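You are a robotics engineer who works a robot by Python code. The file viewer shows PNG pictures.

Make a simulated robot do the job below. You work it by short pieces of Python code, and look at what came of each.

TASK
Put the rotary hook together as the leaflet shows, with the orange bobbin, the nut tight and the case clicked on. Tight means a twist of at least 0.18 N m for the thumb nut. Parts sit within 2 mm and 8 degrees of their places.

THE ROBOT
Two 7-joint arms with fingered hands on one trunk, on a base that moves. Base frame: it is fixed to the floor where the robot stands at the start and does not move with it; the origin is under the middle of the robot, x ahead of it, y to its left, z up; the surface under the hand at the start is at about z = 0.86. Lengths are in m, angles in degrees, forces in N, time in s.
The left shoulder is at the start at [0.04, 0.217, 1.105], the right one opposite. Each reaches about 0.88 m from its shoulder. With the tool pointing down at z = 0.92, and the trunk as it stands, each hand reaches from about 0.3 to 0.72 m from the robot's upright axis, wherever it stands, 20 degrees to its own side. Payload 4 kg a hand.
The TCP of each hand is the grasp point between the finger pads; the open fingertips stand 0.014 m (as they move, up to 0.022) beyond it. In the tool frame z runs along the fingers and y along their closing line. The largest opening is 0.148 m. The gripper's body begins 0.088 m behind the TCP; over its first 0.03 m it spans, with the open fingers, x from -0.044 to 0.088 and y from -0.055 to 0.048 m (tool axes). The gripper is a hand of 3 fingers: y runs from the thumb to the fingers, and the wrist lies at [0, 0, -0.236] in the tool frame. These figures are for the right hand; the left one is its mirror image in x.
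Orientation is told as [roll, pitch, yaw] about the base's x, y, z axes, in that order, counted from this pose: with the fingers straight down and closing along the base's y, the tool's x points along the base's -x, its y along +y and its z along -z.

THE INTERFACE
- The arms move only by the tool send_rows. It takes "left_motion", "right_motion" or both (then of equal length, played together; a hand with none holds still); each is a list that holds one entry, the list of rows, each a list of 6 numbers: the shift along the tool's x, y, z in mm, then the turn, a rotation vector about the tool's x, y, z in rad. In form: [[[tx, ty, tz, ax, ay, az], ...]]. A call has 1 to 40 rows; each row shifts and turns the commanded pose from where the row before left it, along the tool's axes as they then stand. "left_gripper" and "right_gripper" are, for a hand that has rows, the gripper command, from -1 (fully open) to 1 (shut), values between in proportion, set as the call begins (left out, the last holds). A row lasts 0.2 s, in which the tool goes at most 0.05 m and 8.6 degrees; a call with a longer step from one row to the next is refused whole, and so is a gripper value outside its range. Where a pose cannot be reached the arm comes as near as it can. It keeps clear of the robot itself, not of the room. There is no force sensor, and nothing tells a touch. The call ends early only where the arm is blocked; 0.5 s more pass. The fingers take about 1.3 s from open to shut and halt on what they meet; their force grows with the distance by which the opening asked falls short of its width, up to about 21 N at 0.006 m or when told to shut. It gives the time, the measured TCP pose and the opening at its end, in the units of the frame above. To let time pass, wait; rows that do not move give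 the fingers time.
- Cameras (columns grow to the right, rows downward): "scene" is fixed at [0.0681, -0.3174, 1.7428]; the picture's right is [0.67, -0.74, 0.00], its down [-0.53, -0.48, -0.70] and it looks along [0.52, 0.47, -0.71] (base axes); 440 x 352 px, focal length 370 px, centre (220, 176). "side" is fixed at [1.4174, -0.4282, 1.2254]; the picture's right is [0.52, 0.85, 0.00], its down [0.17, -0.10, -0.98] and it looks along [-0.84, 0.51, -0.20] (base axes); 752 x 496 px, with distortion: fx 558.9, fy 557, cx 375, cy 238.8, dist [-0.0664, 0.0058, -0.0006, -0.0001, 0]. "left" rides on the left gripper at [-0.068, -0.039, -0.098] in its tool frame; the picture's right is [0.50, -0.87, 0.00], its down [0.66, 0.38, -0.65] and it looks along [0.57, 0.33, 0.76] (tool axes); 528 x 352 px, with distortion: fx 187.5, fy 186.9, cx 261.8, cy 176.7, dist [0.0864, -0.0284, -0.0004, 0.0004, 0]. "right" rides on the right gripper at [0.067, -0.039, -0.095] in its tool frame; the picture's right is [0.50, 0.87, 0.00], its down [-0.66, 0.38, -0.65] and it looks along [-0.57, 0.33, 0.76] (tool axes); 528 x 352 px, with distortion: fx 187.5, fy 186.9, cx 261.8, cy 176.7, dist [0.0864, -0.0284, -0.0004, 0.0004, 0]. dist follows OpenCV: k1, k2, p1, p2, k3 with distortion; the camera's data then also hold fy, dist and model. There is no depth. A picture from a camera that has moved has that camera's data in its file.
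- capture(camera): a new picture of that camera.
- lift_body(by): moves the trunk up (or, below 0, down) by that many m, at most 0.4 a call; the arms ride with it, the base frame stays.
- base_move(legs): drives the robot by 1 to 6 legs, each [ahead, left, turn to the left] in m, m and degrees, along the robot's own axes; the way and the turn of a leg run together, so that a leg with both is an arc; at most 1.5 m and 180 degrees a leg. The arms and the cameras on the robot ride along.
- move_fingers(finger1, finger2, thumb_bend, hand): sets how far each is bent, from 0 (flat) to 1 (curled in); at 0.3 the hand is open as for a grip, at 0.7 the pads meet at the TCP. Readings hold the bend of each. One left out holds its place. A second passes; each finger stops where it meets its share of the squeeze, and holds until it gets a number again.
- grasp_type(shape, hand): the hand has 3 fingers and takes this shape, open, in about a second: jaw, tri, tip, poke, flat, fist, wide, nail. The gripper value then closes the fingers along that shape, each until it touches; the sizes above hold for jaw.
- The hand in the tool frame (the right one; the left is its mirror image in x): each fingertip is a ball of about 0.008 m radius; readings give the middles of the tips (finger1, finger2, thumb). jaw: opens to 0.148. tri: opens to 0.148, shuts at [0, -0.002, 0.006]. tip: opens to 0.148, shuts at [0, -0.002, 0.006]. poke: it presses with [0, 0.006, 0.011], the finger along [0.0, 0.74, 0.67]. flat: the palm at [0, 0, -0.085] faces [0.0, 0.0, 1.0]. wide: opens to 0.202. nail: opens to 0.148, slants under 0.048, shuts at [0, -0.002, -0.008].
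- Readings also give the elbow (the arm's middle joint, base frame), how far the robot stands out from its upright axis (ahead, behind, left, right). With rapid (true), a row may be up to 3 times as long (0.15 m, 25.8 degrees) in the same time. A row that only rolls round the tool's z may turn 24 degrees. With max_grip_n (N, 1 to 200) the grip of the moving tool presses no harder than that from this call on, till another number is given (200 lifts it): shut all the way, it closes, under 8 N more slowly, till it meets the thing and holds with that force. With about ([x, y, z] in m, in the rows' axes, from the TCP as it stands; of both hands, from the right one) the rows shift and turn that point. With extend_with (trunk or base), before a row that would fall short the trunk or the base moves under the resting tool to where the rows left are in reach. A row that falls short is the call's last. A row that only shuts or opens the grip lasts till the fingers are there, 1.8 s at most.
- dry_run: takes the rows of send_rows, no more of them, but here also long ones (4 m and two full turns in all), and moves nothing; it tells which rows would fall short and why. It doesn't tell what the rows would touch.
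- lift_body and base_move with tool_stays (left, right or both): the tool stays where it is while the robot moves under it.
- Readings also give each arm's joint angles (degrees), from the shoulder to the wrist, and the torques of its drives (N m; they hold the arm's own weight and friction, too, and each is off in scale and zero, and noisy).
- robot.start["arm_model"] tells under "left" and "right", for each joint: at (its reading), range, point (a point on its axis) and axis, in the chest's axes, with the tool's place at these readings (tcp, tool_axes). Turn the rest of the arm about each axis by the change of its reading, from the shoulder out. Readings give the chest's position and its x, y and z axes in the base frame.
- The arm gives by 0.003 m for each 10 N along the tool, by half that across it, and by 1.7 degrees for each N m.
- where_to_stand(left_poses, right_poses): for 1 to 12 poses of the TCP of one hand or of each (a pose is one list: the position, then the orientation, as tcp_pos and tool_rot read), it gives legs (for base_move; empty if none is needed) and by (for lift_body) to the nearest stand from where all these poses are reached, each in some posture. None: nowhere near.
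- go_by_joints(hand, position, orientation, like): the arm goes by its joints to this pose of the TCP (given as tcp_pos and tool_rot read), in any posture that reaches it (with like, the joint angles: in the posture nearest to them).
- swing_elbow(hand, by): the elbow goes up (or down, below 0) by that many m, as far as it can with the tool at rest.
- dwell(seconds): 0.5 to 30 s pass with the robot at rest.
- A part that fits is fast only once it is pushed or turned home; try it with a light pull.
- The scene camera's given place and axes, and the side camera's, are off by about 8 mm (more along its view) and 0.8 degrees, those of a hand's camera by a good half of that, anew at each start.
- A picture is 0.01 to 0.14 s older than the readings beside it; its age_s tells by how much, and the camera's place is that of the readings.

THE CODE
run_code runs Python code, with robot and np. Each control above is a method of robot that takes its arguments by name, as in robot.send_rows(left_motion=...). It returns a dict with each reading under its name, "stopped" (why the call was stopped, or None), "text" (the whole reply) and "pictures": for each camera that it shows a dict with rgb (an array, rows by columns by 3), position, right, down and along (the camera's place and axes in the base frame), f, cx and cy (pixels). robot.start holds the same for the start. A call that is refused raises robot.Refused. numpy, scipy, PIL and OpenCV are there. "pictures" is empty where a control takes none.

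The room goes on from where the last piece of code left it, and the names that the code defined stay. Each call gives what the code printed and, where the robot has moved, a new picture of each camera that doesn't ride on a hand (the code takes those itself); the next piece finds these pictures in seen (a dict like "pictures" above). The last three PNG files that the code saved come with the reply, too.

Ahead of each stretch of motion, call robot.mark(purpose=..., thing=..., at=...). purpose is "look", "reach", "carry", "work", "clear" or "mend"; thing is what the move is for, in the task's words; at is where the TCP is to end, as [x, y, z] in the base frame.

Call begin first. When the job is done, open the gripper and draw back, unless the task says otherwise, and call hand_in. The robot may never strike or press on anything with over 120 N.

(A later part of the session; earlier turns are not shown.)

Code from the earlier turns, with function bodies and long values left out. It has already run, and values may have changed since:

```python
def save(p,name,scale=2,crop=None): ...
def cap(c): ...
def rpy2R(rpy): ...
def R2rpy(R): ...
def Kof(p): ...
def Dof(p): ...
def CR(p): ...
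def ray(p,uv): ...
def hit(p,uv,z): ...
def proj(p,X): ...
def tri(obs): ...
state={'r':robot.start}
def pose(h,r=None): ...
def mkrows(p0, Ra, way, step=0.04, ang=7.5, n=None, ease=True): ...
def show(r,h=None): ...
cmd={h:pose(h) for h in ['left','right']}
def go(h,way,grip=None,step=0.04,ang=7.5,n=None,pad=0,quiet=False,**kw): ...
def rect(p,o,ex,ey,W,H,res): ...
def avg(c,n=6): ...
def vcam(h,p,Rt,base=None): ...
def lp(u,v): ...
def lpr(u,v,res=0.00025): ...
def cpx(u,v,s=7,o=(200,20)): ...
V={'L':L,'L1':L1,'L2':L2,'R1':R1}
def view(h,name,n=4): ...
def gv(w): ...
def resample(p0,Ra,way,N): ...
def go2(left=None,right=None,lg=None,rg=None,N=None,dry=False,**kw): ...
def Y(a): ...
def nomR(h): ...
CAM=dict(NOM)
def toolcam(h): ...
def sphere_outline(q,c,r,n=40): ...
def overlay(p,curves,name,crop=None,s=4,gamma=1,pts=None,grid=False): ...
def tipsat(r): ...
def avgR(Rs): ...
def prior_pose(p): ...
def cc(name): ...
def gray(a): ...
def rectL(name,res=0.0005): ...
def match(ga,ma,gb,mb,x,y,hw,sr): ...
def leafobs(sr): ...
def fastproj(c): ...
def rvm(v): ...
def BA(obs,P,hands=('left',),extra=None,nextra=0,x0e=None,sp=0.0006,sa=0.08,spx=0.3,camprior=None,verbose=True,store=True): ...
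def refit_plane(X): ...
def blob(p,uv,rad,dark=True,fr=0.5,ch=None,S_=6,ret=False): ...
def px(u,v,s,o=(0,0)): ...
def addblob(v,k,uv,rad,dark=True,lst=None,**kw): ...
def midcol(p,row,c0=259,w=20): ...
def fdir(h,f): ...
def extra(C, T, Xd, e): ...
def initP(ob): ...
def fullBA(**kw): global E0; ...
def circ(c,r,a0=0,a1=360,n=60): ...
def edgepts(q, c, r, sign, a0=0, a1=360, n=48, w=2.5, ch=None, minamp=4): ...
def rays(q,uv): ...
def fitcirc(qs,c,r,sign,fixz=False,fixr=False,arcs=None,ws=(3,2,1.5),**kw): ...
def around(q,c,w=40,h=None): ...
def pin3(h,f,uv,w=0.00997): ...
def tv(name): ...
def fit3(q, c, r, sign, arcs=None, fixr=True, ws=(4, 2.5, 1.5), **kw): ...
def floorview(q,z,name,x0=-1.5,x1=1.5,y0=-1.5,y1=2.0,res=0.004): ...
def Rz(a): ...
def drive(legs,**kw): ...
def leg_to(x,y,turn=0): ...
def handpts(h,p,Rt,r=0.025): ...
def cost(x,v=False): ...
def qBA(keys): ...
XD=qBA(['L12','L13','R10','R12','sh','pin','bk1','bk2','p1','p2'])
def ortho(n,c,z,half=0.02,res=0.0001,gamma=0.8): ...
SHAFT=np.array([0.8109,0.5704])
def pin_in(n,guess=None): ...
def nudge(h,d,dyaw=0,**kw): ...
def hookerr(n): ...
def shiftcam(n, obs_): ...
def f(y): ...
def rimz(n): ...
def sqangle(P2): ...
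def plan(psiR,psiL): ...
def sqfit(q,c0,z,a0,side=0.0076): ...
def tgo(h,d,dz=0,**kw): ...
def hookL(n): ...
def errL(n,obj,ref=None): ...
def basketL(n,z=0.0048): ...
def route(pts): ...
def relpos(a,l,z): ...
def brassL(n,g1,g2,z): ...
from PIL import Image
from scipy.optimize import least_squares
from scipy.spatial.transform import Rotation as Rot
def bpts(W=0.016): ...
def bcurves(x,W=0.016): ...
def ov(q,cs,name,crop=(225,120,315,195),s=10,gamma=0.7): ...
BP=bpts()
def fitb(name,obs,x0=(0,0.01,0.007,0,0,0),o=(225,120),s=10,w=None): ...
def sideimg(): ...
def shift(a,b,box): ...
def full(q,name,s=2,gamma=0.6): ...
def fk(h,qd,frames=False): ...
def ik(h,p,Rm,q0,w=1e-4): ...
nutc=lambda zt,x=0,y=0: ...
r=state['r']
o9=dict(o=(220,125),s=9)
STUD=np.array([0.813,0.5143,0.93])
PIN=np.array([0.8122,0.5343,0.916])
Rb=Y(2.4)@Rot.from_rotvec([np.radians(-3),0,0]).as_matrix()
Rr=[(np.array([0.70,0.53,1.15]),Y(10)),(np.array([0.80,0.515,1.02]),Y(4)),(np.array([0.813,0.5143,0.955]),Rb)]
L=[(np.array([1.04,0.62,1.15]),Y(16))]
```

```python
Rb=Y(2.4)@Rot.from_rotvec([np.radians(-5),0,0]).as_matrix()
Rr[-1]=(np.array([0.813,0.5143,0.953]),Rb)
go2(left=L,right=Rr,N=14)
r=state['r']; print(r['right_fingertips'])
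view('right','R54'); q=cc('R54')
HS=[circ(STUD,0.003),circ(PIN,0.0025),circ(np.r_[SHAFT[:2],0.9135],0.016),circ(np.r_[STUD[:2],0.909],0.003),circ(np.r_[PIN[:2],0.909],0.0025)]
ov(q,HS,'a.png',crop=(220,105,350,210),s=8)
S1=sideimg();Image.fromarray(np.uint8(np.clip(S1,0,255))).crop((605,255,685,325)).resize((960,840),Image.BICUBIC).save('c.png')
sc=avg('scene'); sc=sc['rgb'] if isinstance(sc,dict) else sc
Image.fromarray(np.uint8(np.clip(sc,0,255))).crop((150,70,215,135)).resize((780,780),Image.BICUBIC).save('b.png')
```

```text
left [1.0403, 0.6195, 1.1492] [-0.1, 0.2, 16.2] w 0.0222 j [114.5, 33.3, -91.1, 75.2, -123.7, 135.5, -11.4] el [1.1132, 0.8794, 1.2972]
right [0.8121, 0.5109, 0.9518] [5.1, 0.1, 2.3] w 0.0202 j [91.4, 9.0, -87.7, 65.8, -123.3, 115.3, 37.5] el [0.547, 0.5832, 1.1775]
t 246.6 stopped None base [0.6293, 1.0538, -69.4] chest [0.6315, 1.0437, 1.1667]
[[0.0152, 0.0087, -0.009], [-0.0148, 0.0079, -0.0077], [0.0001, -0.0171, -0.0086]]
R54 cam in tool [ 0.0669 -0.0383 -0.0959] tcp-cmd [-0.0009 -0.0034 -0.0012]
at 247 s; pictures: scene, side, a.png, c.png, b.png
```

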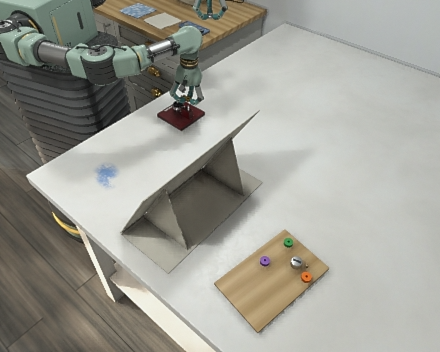

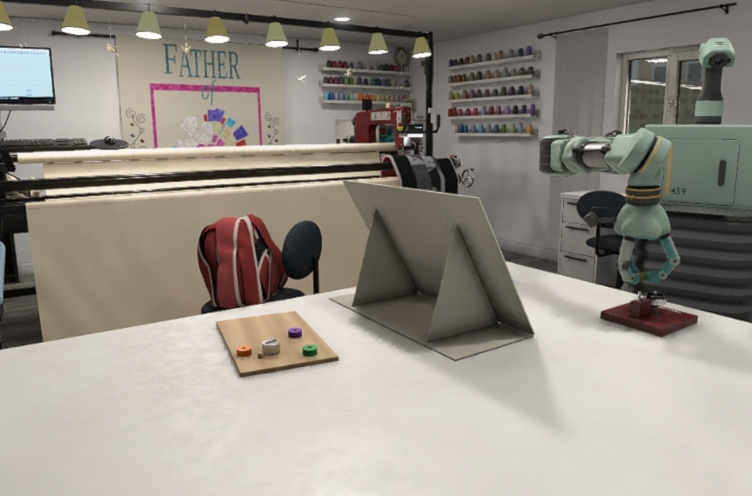

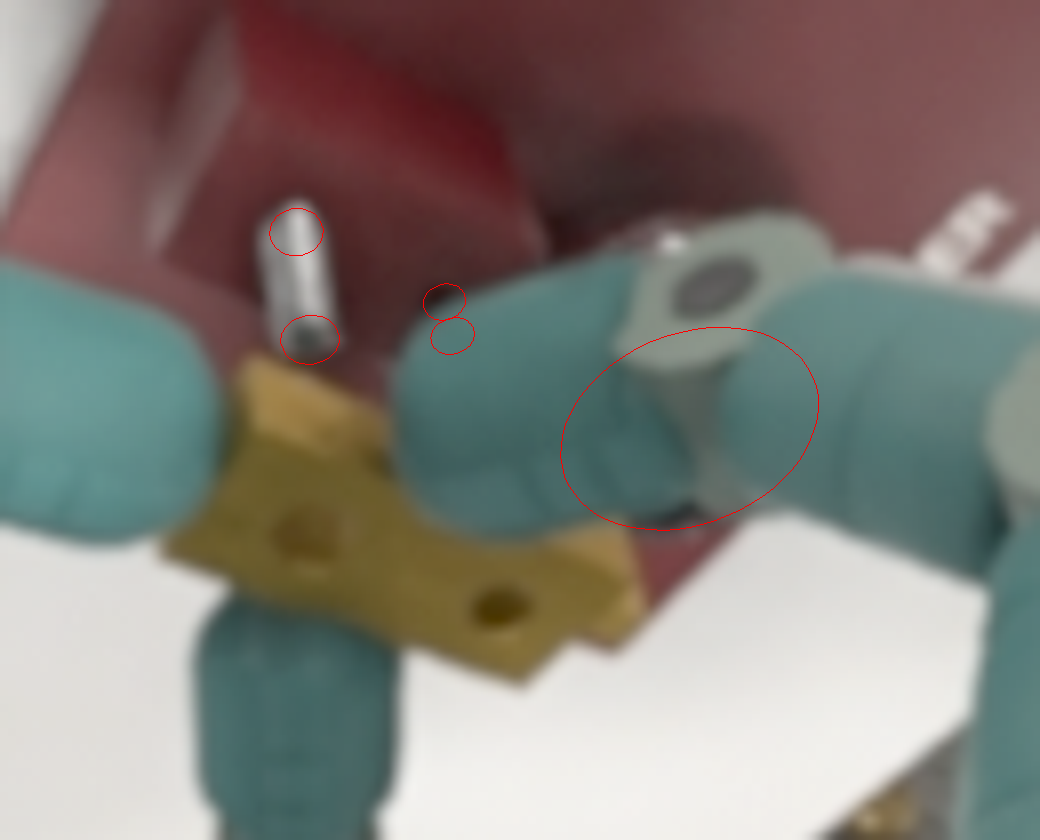

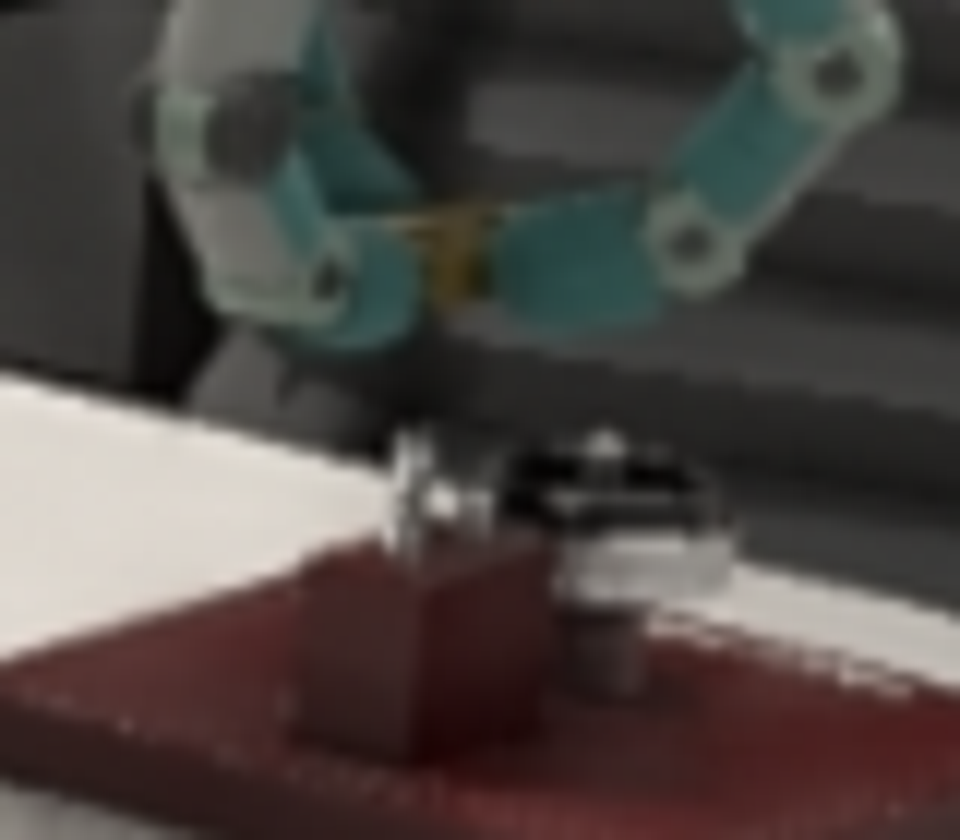

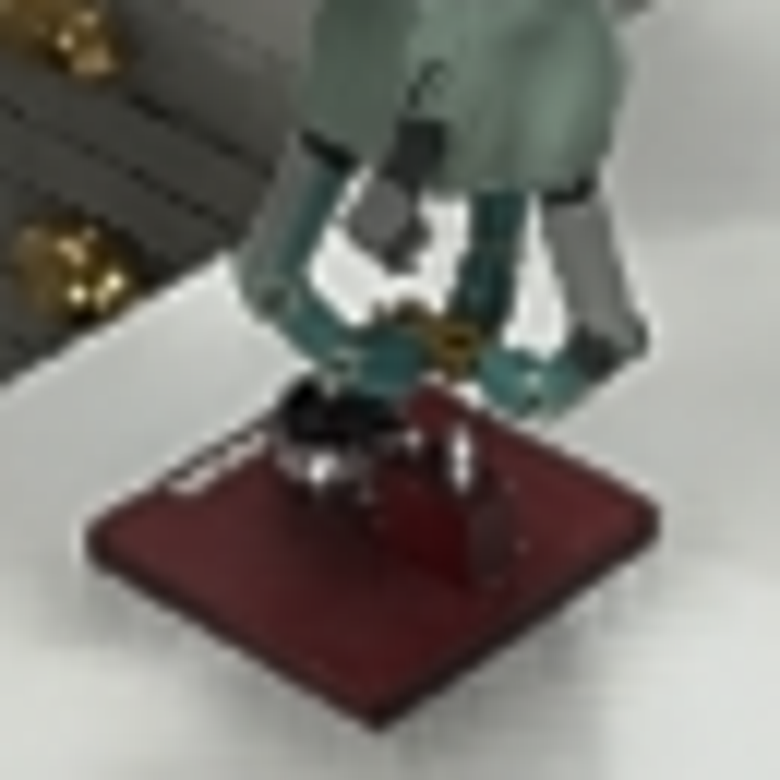

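```python
q=tv('R46')
a=hit(q,px(553,498,9,(220,125)),-0.0093); b=hit(q,px(336,405,9,(220,125)),-0.0093); print('R46 holes',a*1000,b*1000)
xc=(a[0]+b[0])/2-0.0005
ov(tv('R54'),[],'a.png',crop=(230,140,310,200),s=12)
def fitb2(name,obs,xc,x0,o,s,wx=3000):
    q=tv(name)
    def f(x):
        Rm=Rot.from_rotvec(x[3:6]).as_matrix()
        P=np.array([BP[k] for k in obs])@Rm.T+x[:3]
        e=(proj(q,P)-np.array([px(*obs[k],s,o) for k in obs])).ravel()
        cx=(Rm@np.array([0,0,0.002])+x[:3])[0]
        return np.r_[e,(cx-xc)*wx,x[3:5]*2]
    S=least_squares(f,np.array(x0,float))
    print(name,np.round(S.x[:3]*1000,1),np.round(np.degrees(S.x[3:]),1),np.round(S.fun,2))
    return S.x
x45=fitb2('R45',dict(h1=(545,502),h2=(328,408),fl=(585,605),rl=(160,428),rr=(256,276),rrb=(258,212)),-0.0003,(0,0.009,-0.009,0,0,0),(220,125),9)
x53=fitb2('R53',dict(h1=(559,499),h2=(343,417),fl=(585,597),rl=(168,452),rr=(285,296),rrb=(278,215)),xc,(0,0.009,-0.009,0,0,0),(220,125),9)
x54=fitb2('R54',dict(h1=(501,608),h2=(307,537),fl=(522,690),rl=(155,553),rr=(250,425),rrb=(252,352)),xc,(0,0.009,-0.009,0,0,0),(220,105),8)
print(CAM.keys() if isinstance(CAM,dict) else CAM)
```

```text
R46 holes [ 0.5518 19.1934 -9.3   ] [ 0.2206 -0.5854 -9.3   ]
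R45 [-0.2  8.7 -9.3] [ 0.7 -1.4  0.1] [-0.34 -0.13 -0.35 -0.23  0.2   0.02 -0.   -0.04  0.18 -0.02  0.22  0.48  0.08  0.03 -0.05]
R53 [ 0.   9.8 -9.6] [ 7.2 -2.   2.7] [-0.94  0.14  0.05  0.03  0.14 -0.02  0.85 -0.89 -0.04 -0.32 -0.37  1.41  0.27  0.25 -0.07]
R54 [-0.1 10.1 -9.5] [5.2 2.2 2.1] [-1.05  0.02 -0.08 -0.68  0.42  0.16  0.38 -0.46  0.32 -0.07 -0.25  1.31  0.21  0.18  0.08]
dict_keys(['left', 'right'])
at 247 s; pictures: a.png
```

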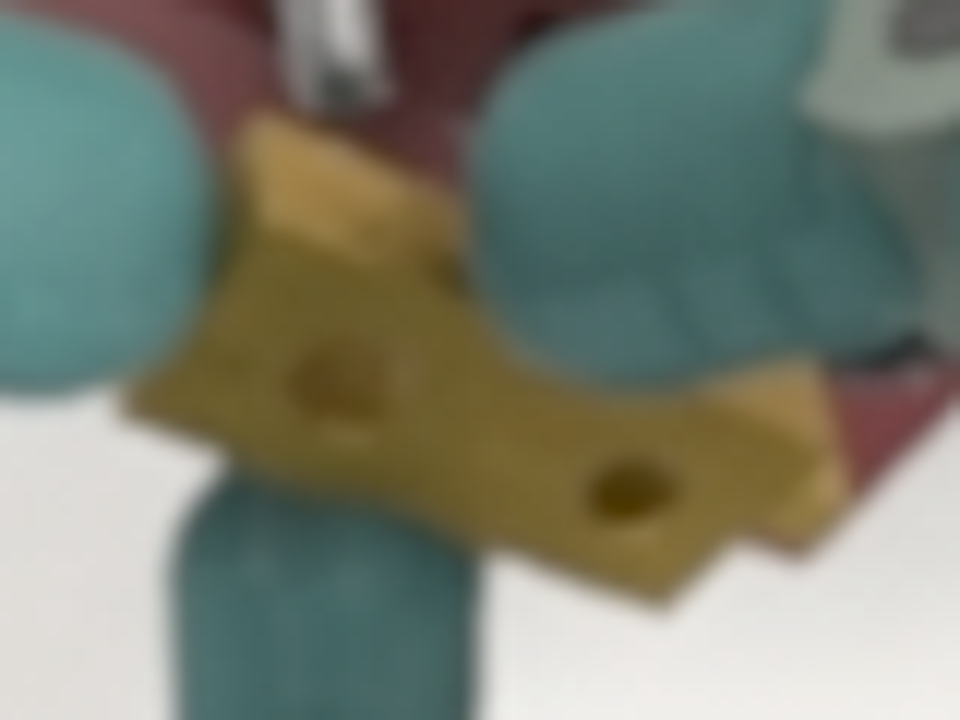

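```python
xb=np.r_[-0.0001,0.0100,-0.0095,np.radians([5,0,1.2])]
def holes(x,z=0.008):
    Rm=Rot.from_rotvec(x[3:6]).as_matrix()
    return Rm@np.array([0,-0.01,z])+x[:3], Rm@np.array([0,0.01,z])+x[:3]
def tool_pt(n,h,uv,zw,pz=None):
    # point seen at uv with world height zw, as world offset from the TCP (commanded orientation)
    q=tv(n); R=cmd[h][1]; o=np.array(q['position']); d=ray(q,uv); d=np.array(d).ravel()
    o=R@o; d=R@d
    pz=state['r'][h+'_tcp_pos'][2] if pz is None else pz
    t=(zw-pz-o[2])/d[2]
    return o+t*d
try:
    st=tool_pt('R54','right',px(307,337,8,(220,105)),0.93,0.952)
except Exception as e:
    print(e, ray(tv('R54'),(250,150)))
    raise
print('stud top from TCP',st*1000, 'world (reading)',st+np.array(state['r']['right_tcp_pos']))
Rn=Y(3.6)@Rot.from_rotvec([np.radians(-5),0,0]).as_matrix()
hb,hf=holes(xb); print(Rn@hb*1000,Rn@hf*1000)
p=cmd['right'][0]+st-Rn@hb+np.array([0,0,0.004])
print(p)
go('right',[(p,Rn)],step=0.008,pad=1)
view('right','R55'); q=cc('R55')
ov(q,HS,'a.png',crop=(220,115,330,205),s=9)
ov(tv('R55'),bcurves(xb)+[circ(hb,0.003)],'b.png',crop=(220,115,330,205),s=9)
S1=sideimg();Image.fromarray(np.uint8(np.clip(S1,0,255))).crop((605,255,685,325)).resize((960,840),Image.BICUBIC).save('c.png')
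```

```text
stud top from TCP [  0.6132   2.4688 -22.    ] world (reading) [0.8127 0.5134 0.9298]
[-0.062  -0.8694  2.3355] [-0.9    19.113   2.3353]
[0.8137 0.5176 0.9327]
right [0.8129, 0.5149, 0.9324] [4.8, -0.1, 3.6] w 0.0202 j [89.5, 9.2, -88.0, 67.2, -124.1, 113.2, 38.3] el [0.5428, 0.5834, 1.1639]
t 247.8 stopped None base [0.6293, 1.0538, -69.4] chest [0.6317, 1.0436, 1.1667]
R55 cam in tool [ 0.0671 -0.0397 -0.0959] tcp-cmd [-0.0008 -0.0027 -0.0003]
at 248 s; pictures: scene, side, a.png, b.png, c.png
```

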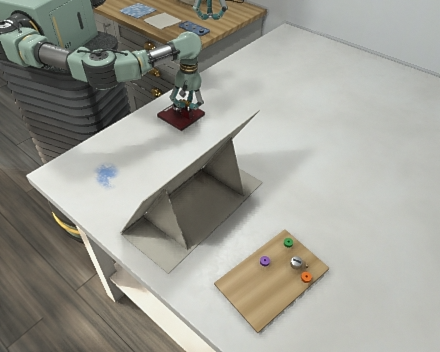

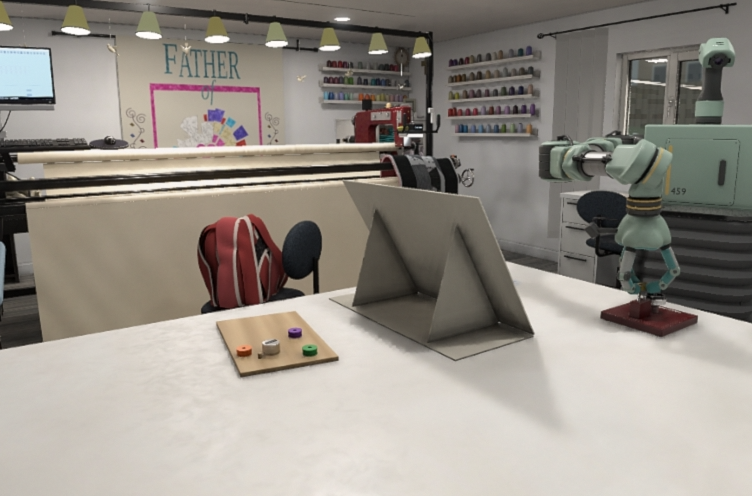

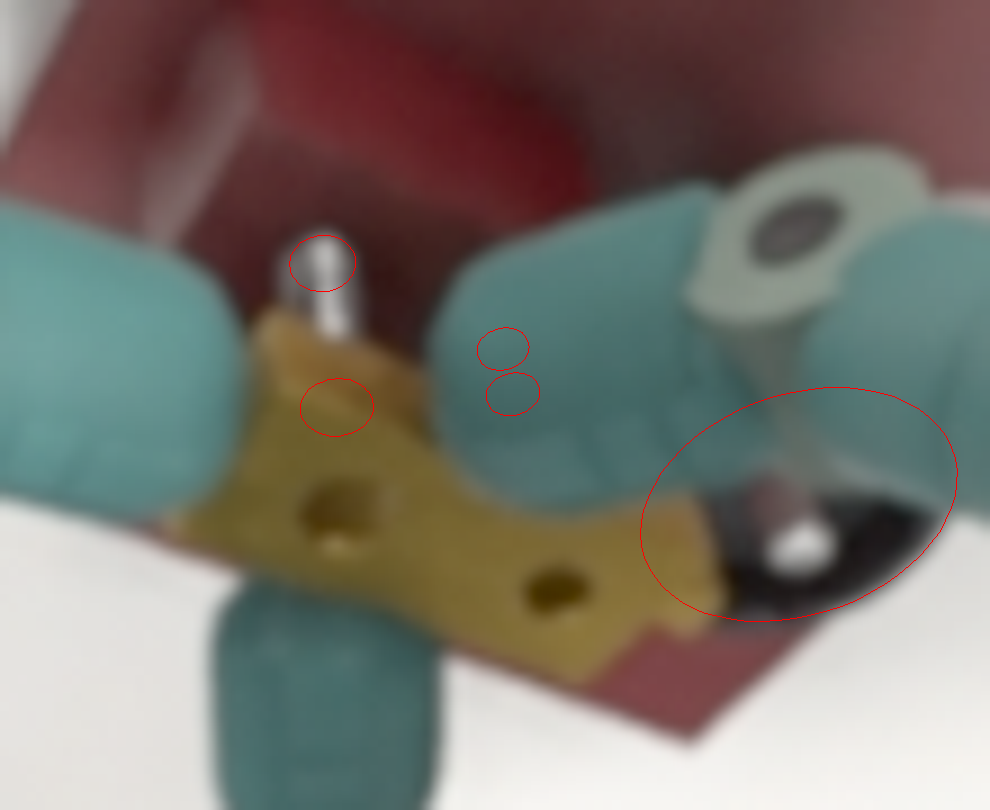

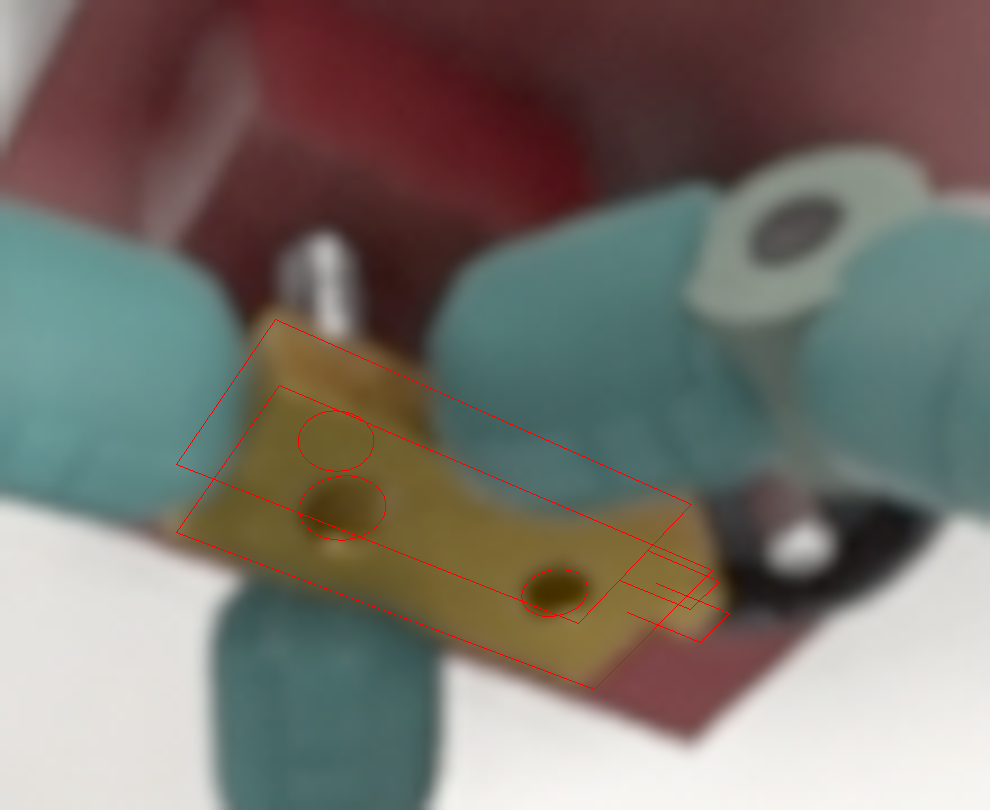

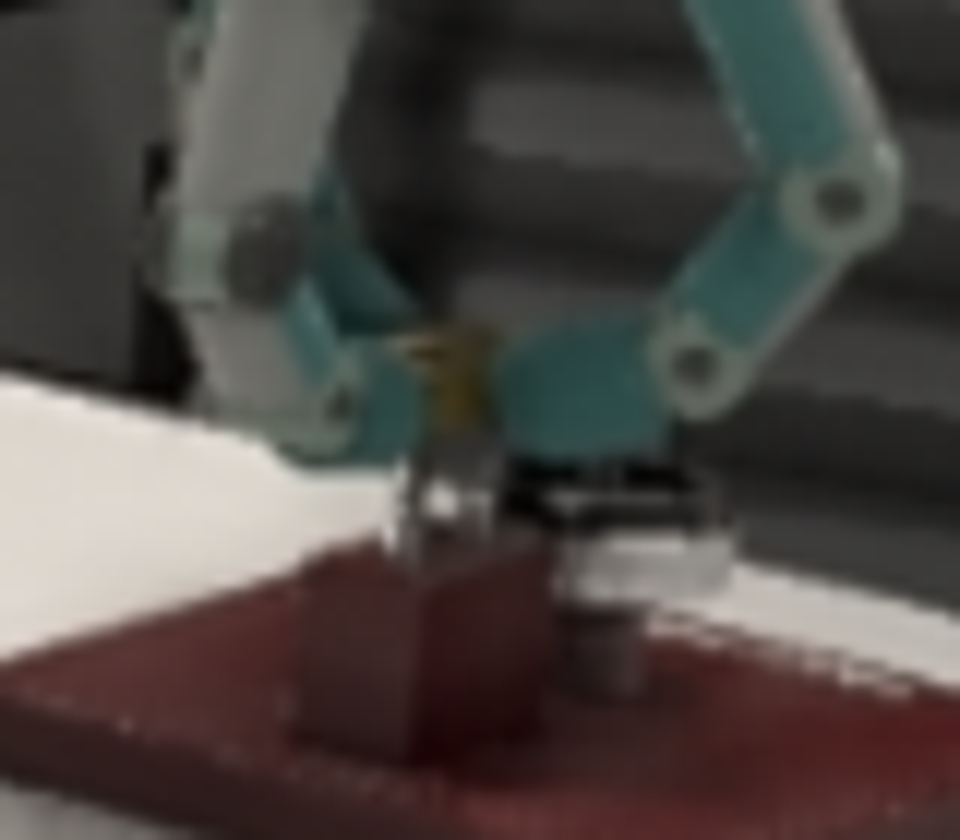

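```python
nudge('right',[0,0,-0.008],step=0.002)
r=state['r']; print(r['right_fingertips'],r['right_joint torques'])
view('right','R56'); ov(tv('R56'),bcurves(xb),'a.png',crop=(220,115,330,205),s=9)
A=np.float32(V['R55']['rgb']);B=np.float32(V['R56']['rgb'])
s1=shift(A,B,(250,164,266,178)); s2=shift(A,B,(274,174,290,187)); print('holes moved',s1,s2)
if s2 is not None and np.abs(s2).max()<1.5:
    nudge('right',[0,0,-0.0085],step=0.002)
    r=state['r']; print(r['right_fingertips'],r['right_joint torques'])
    view('right','R57'); ov(tv('R57'),bcurves(xb),'b.png',crop=(220,115,330,205),s=9)
S1=sideimg();Image.fromarray(np.uint8(np.clip(S1,0,255))).crop((605,255,685,325)).resize((960,840),Image.BICUBIC).save('c.png')
```

```text
right [0.8142, 0.5153, 0.9244] [4.8, -0.1, 3.6] w 0.0206 j [88.7, 9.3, -88.0, 67.4, -124.3, 112.5, 38.7] el [0.5419, 0.5837, 1.156]
t 249.8 stopped None base [0.6293, 1.0538, -69.4] chest [0.6316, 1.0433, 1.1667]
[[0.0153, 0.0075, -0.0092], [-0.0154, 0.0081, -0.0086], [0.0001, -0.0171, -0.0086]] [18.51, -1.17, 4.27, -0.43, 0.44, 0.57, 0.02]
R56 cam in tool [ 0.0687 -0.0383 -0.0965] tcp-cmd [ 0.0005 -0.0023 -0.0003]
holes moved [1.15 0.11] [ 0.23 -0.38]
right [0.813, 0.5169, 0.9154] [4.8, -0.1, 3.6] w 0.0204 j [87.8, 9.2, -88.1, 67.4, -124.6, 111.7, 39.2] el [0.5438, 0.5858, 1.1527]
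t 251.4 stopped None base [0.6293, 1.0538, -69.4] chest [0.6305, 1.043, 1.1662]
[[0.0153, 0.0075, -0.0092], [-0.0152, 0.0066, -0.0099], [-0.0003, -0.0173, -0.0085]] [18.01, -1.59, 4.37, 0.5, 0.86, 0.63, -0.07]
R57 cam in tool [ 0.0677 -0.0392 -0.0976] tcp-cmd [-0.0007 -0.0007 -0.0008]
at 251 s; pictures: scene, side, a.png, b.png, c.png
```

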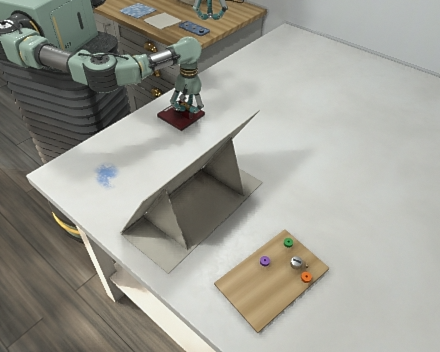

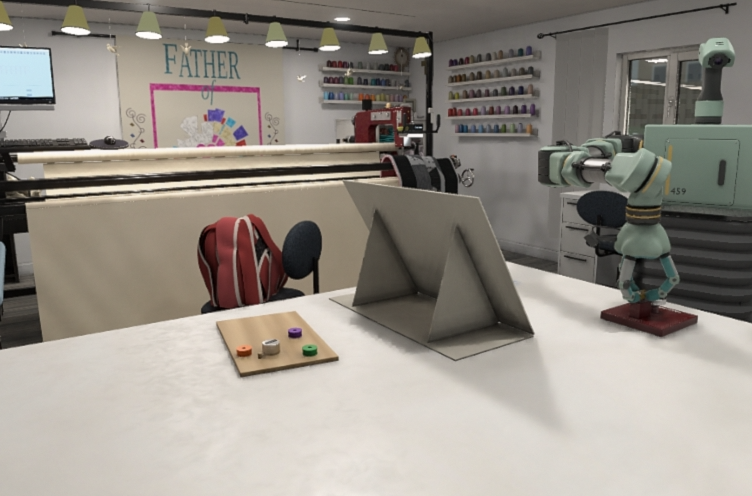

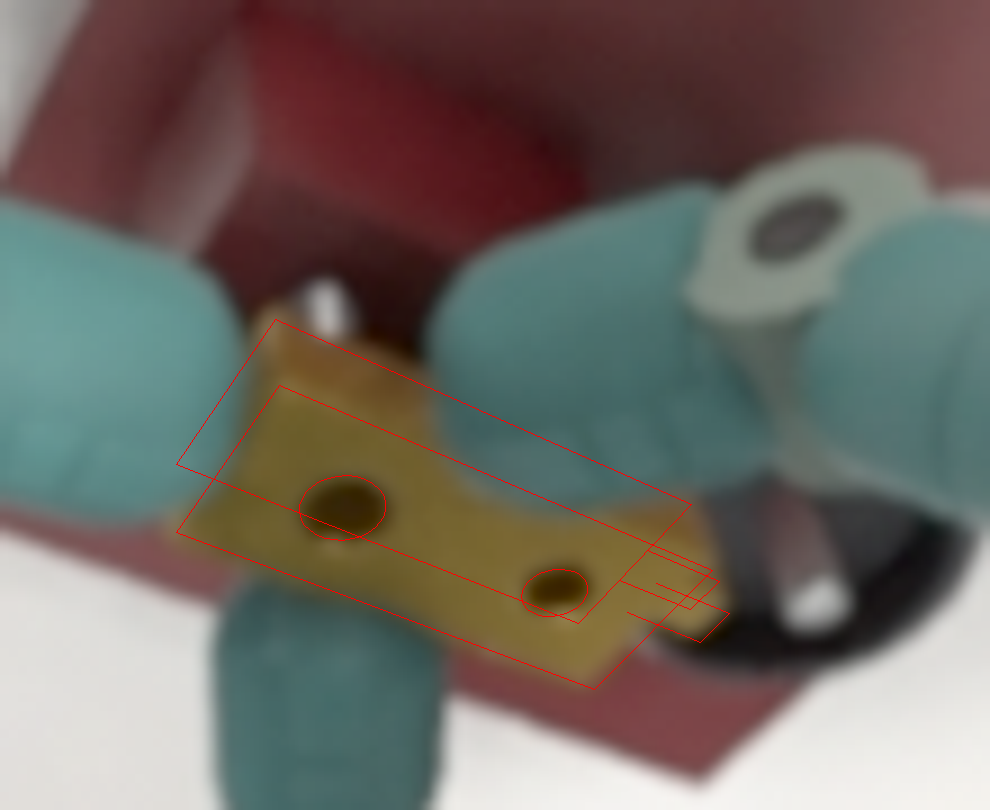

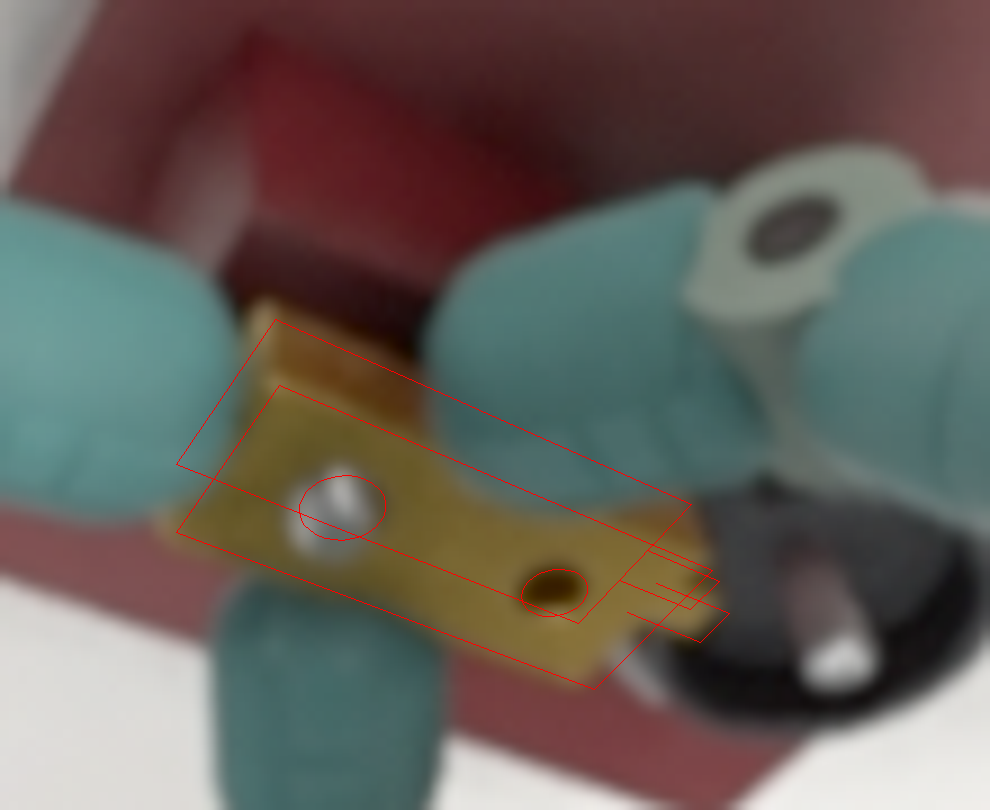

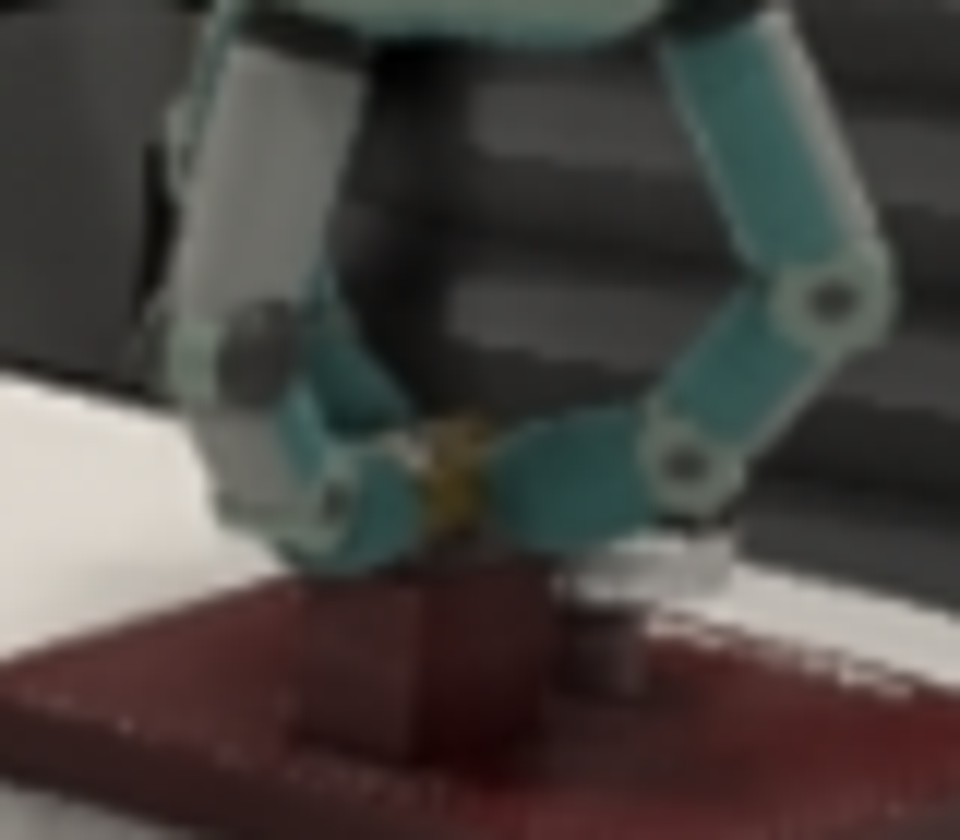

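```python
R=cmd['right'][1]
for n,uvp,h1,h2,pz in [('R55',(801,547),(557,590),(343,510),0.9322),('R56',(814,604),(558,590),(346,510),0.9243),('R57',(838,665),(552,588),(336,506),0.9157)]:
    post=tool_pt(n,'right',px(*uvp,9,(220,115)),0.9185,pz)
    zt=pz+0.0103
    a=tool_pt(n,'right',px(*h1,9,(220,115)),zt,pz); b=tool_pt(n,'right',px(*h2,9,(220,115)),zt,pz)
    az=lambda d: np.degrees(np.arctan2(d[1],d[0]))
    print(n,np.round(post*1000,1),np.round(a*1000,1),np.round(b*1000,1),'brass az',round(az(a-b),1),'post az',round(az(post-b),1),'d',np.linalg.norm((post-b)[:2]),np.linalg.norm(a-b))
```

```text
R55 [ -1.4  55.1 -13.7] [-1.2 19.1 10.3] [ 0.1 -0.7 10.3] brass az 93.9 post az 91.5 d 0.05582085393761774 0.019884406283540202
R56 [-0.8 54.5 -5.8] [-1.3 19.2 10.3] [-0.  -0.5 10.3] brass az 93.7 post az 90.8 d 0.05498196965375348 0.019752444047164967
R57 [-1.2 53.9  2.8] [-1.2 18.6 10.3] [ 0.  -1.4 10.3] brass az 93.6 post az 91.3 d 0.05533804738719148 0.020065228679699336
at 251 s; pictures: none, as the robot has not moved
```

```python
Rn=Rz(-1.5)@cmd['right'][1]
p=cmd['right'][0]+[0,-0.0008,0]
go('right',[(p+[0,0,-0.0005],Rn),(p+[0,0,-0.005],Rn)],step=0.0017,pad=1)
r=state['r']; print(r['right_fingertips'],r['right_joint torques'])
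view('right','R58'); ov(tv('R58'),bcurves(xb),'a.png',crop=(220,115,330,205),s=9)
S1=sideimg();Image.fromarray(np.uint8(np.clip(S1,0,255))).crop((605,255,685,325)).resize((960,840),Image.BICUBIC).save('c.png')
```

```text
right [0.8136, 0.5152, 0.9113] [4.8, 0.0, 2.1] w 0.0209 j [87.3, 9.1, -88.0, 67.0, -124.8, 111.3, 40.5] el [0.5468, 0.584, 1.1505]
t 252.7 stopped None base [0.6292, 1.0538, -69.4] chest [0.6303, 1.0434, 1.1663]
[[0.0153, 0.0075, -0.0092], [-0.0152, 0.0066, -0.0099], [-0.0003, -0.0173, -0.0085]] [17.21, -1.36, 4.03, 0.57, 0.57, 0.61, 0.05]
R58 cam in tool [ 0.0664 -0.0385 -0.0973] tcp-cmd [-0.0001 -0.0016  0.0001]
at 253 s; pictures: scene, side, a.png, c.png
```

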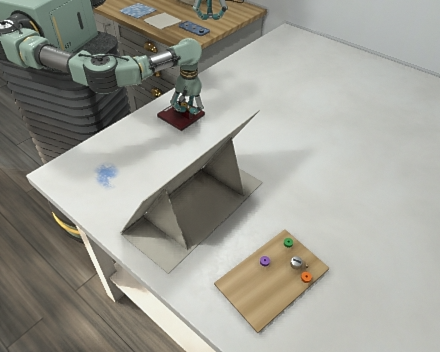

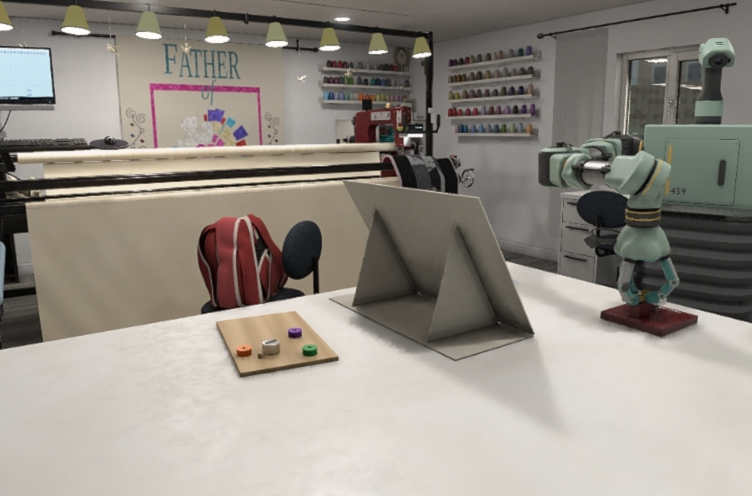

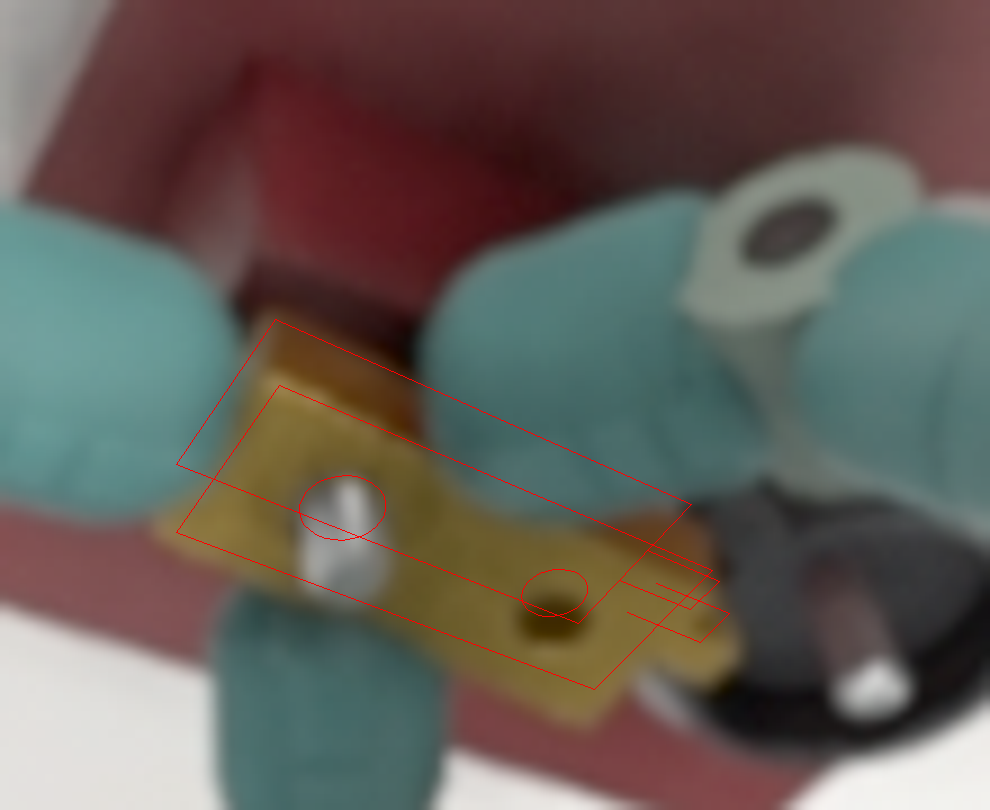

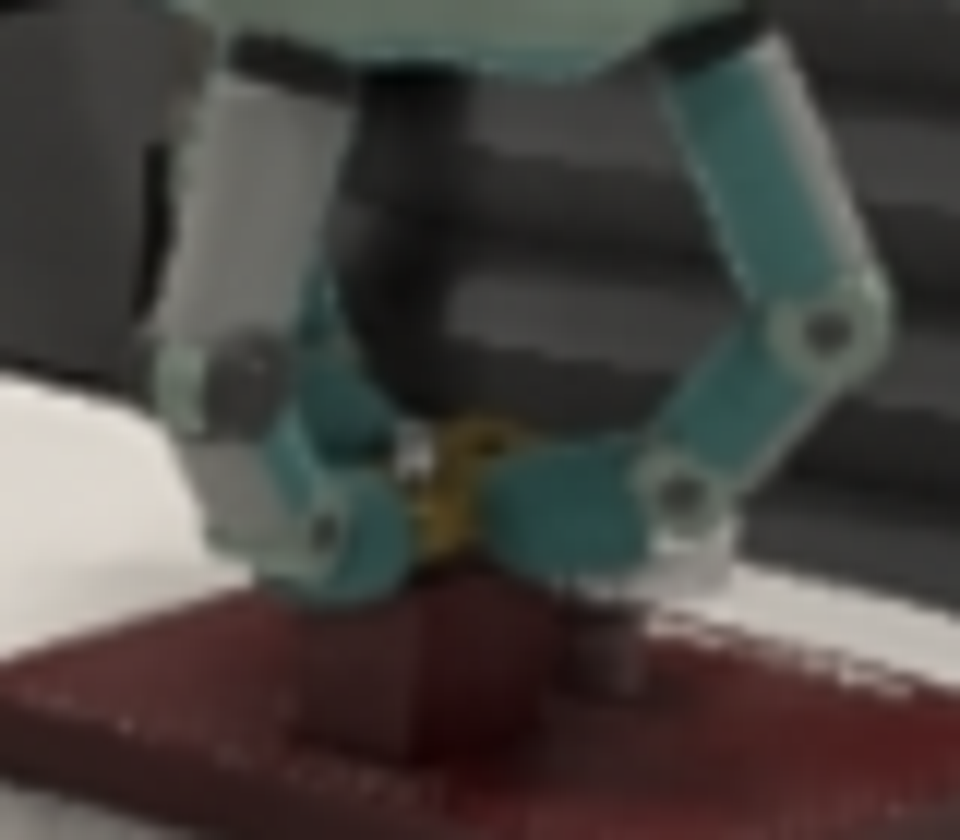

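```python
ov(tv('R58'),[],'a.png',crop=(240,150,330,205),s=12,gamma=0.8)
pz=0.9113
post=tool_pt('R58','right',px(872,690,9,(220,115)),0.9185,pz)
stt=tool_pt('R58','right',px(343,572,9,(220,115)),0.93,pz)
for zt in (0.923,0.924,0.925):
    a=tool_pt('R58','right',px(549,622,9,(220,115)),zt,pz)
    d=(post-stt)[:2]; d/=np.linalg.norm(d); n=np.array([d[1],-d[0]])
    print(zt,'along',np.round((a-stt)[:2]@d*1000,2),'to +x',np.round((a-stt)[:2]@n*1000,2),'post az',np.degrees(np.arctan2(d[1],d[0])),np.linalg.norm((post-stt)[:2]))
print({k:np.round(v,4) for k,v in XD.items()} if isinstance(XD,dict) else XD)
ov(cc('R24'),[circ(PIN,0.0025),circ(STUD,0.003)],'b.png',crop=(170,70,350,220),s=6)
ov(cc('L36'),[circ(PIN,0.0025),circ(STUD,0.003),circ(np.r_[SHAFT[:2],0.9185],0.003)],'c.png',crop=(170,50,350,200),s=6)
```

```text
0.923 along 21.72 to +x 2.76 post az 90.81236120632339 0.056597643845397116
0.924 along 20.98 to +x 1.99 post az 90.81236120632339 0.056597643845397116
0.925 along 20.23 to +x 1.23 post az 90.81236120632339 0.056597643845397116
{'lfL1_633_74': array([0.4337, 0.164 , 1.0871]), 'lfL1_462_416': array([0.5145, 0.2536, 0.9391]), 'lfL1_683_436': array([0.4039, 0.2532, 0.9306]), 'lfL1_682_564': array([0.4026, 0.285 , 0.8749]), 'lfL1_508_299': array([0.4931, 0.2233, 0.9899]), 'lfL1_578_251': array([0.4588, 0.2097, 1.0106]), 'lfL1_487_153': array([0.5055, 0.1874, 1.0528]), 'lfL1_602_488': array([0.4437, 0.2682, 0.9081]), 'lfL1_534_124': array([0.4824, 0.1791, 1.0655]), 'lfL1_701_216': array([0.3979, 0.1977, 1.0258]), 'lfL1_613_398': array([0.4393, 0.2451, 0.9468]), 'lfL1_619_217': array([0.4388, 0.2001, 1.0254]), 'lfL3_428_232': array([0.5339, 0.2086, 1.0188]), 'lfL3_683_436': array([0.4041, 0.2531, 0.9307]), 'lfL3_577_77': array([0.4615, 0.1662, 1.0858]), 'lfL3_555_564':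 array([0.4662, 0.2882, 0.875 ]), 'lfL3_507_300': array([0.4936, 0.2236, 0.9894]), 'lfL3_699_142': array([0.4   , 0.1792, 1.0578]), 'lfL3_488_153': array([0.505 , 0.1874, 1.0528]), 'lfL3_573_131': array([0.4628, 0.1798, 1.0626]), 'lfL3_742_154': array([0.3782, 0.1811, 1.0526]), 'lfL3_623_179': array([0.4373, 0.1905, 1.0418]), 'lfL3_540_167': array([0.4787, 0.1896, 1.0467]), 'lfL3_217_166': array([0.6399, 0.1975, 1.0473]), 'lfL3_668_507': array([0.4106, 0.2712, 0.8998]), 'lfL3_418_393': array([0.537 , 0.2489, 0.9482]), 'lfL3_620_216': array([0.4382, 0.1998, 1.0259]), 'lfL3_800_220': array([0.3482, 0.1959, 1.0229]), 'lfL3_762_186': array([0.3679, 0.1887, 1.039 ]), 'fh1': array([ 0.4341, -0.0758,  0.8767]), 'fh2': array([ 0.4147, -0.0709,  0.8768]), 'purple': array([ 0.5286, -0.0675,  0.8802]), 'green': array([ 0.6179, -0.0791,  0.8802]), 'c1': array([ 0.3951, -0.0109,  0.868 ]), 'orange': array([ 0.5647, -0.173 ,  0.8789]), 'nut': array([ 0.4801, -0.0445,  0.8843]), 'forkA': array([ 0.428 , -0.1144,  0.8796]), 'forkB': array([ 0.4394, -0.1163,  0.8798]), 'latch': array([ 0.5788, -0.1321,  0.888 ]), 'bpin': array([ 0.4298, -0.1387,  0.8848]), 'fA': array([ 0.406 , -0.0599,  0.8747]), 'fB': array([ 0.4452, -0.0693,  0.876 ]), 'fC': array([ 0.4411, -0.0866,  0.8767]), 'fD': array([ 0.4024, -0.0771,  0.8766]), 'fN': array([ 0.4511, -0.0797,  0.8724]), 'c4': array([ 0.3753, -0.1666,  0.8687]), 'sh': array([0.8092, 0.5702, 0.8963]), 'pin': array([0.8122, 0.5343, 0.9161]), 'bk1': array([0.8218, 0.5423, 0.9092]), 'bk2': array([0.8011, 0.541 , 0.9092]), 'p1': array([0.8724, 0.6216, 0.878 ]), 'p2': array([0.7449, 0.6162, 0.878 ])}
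at 253 s; pictures: a.png, b.png, c.png
```

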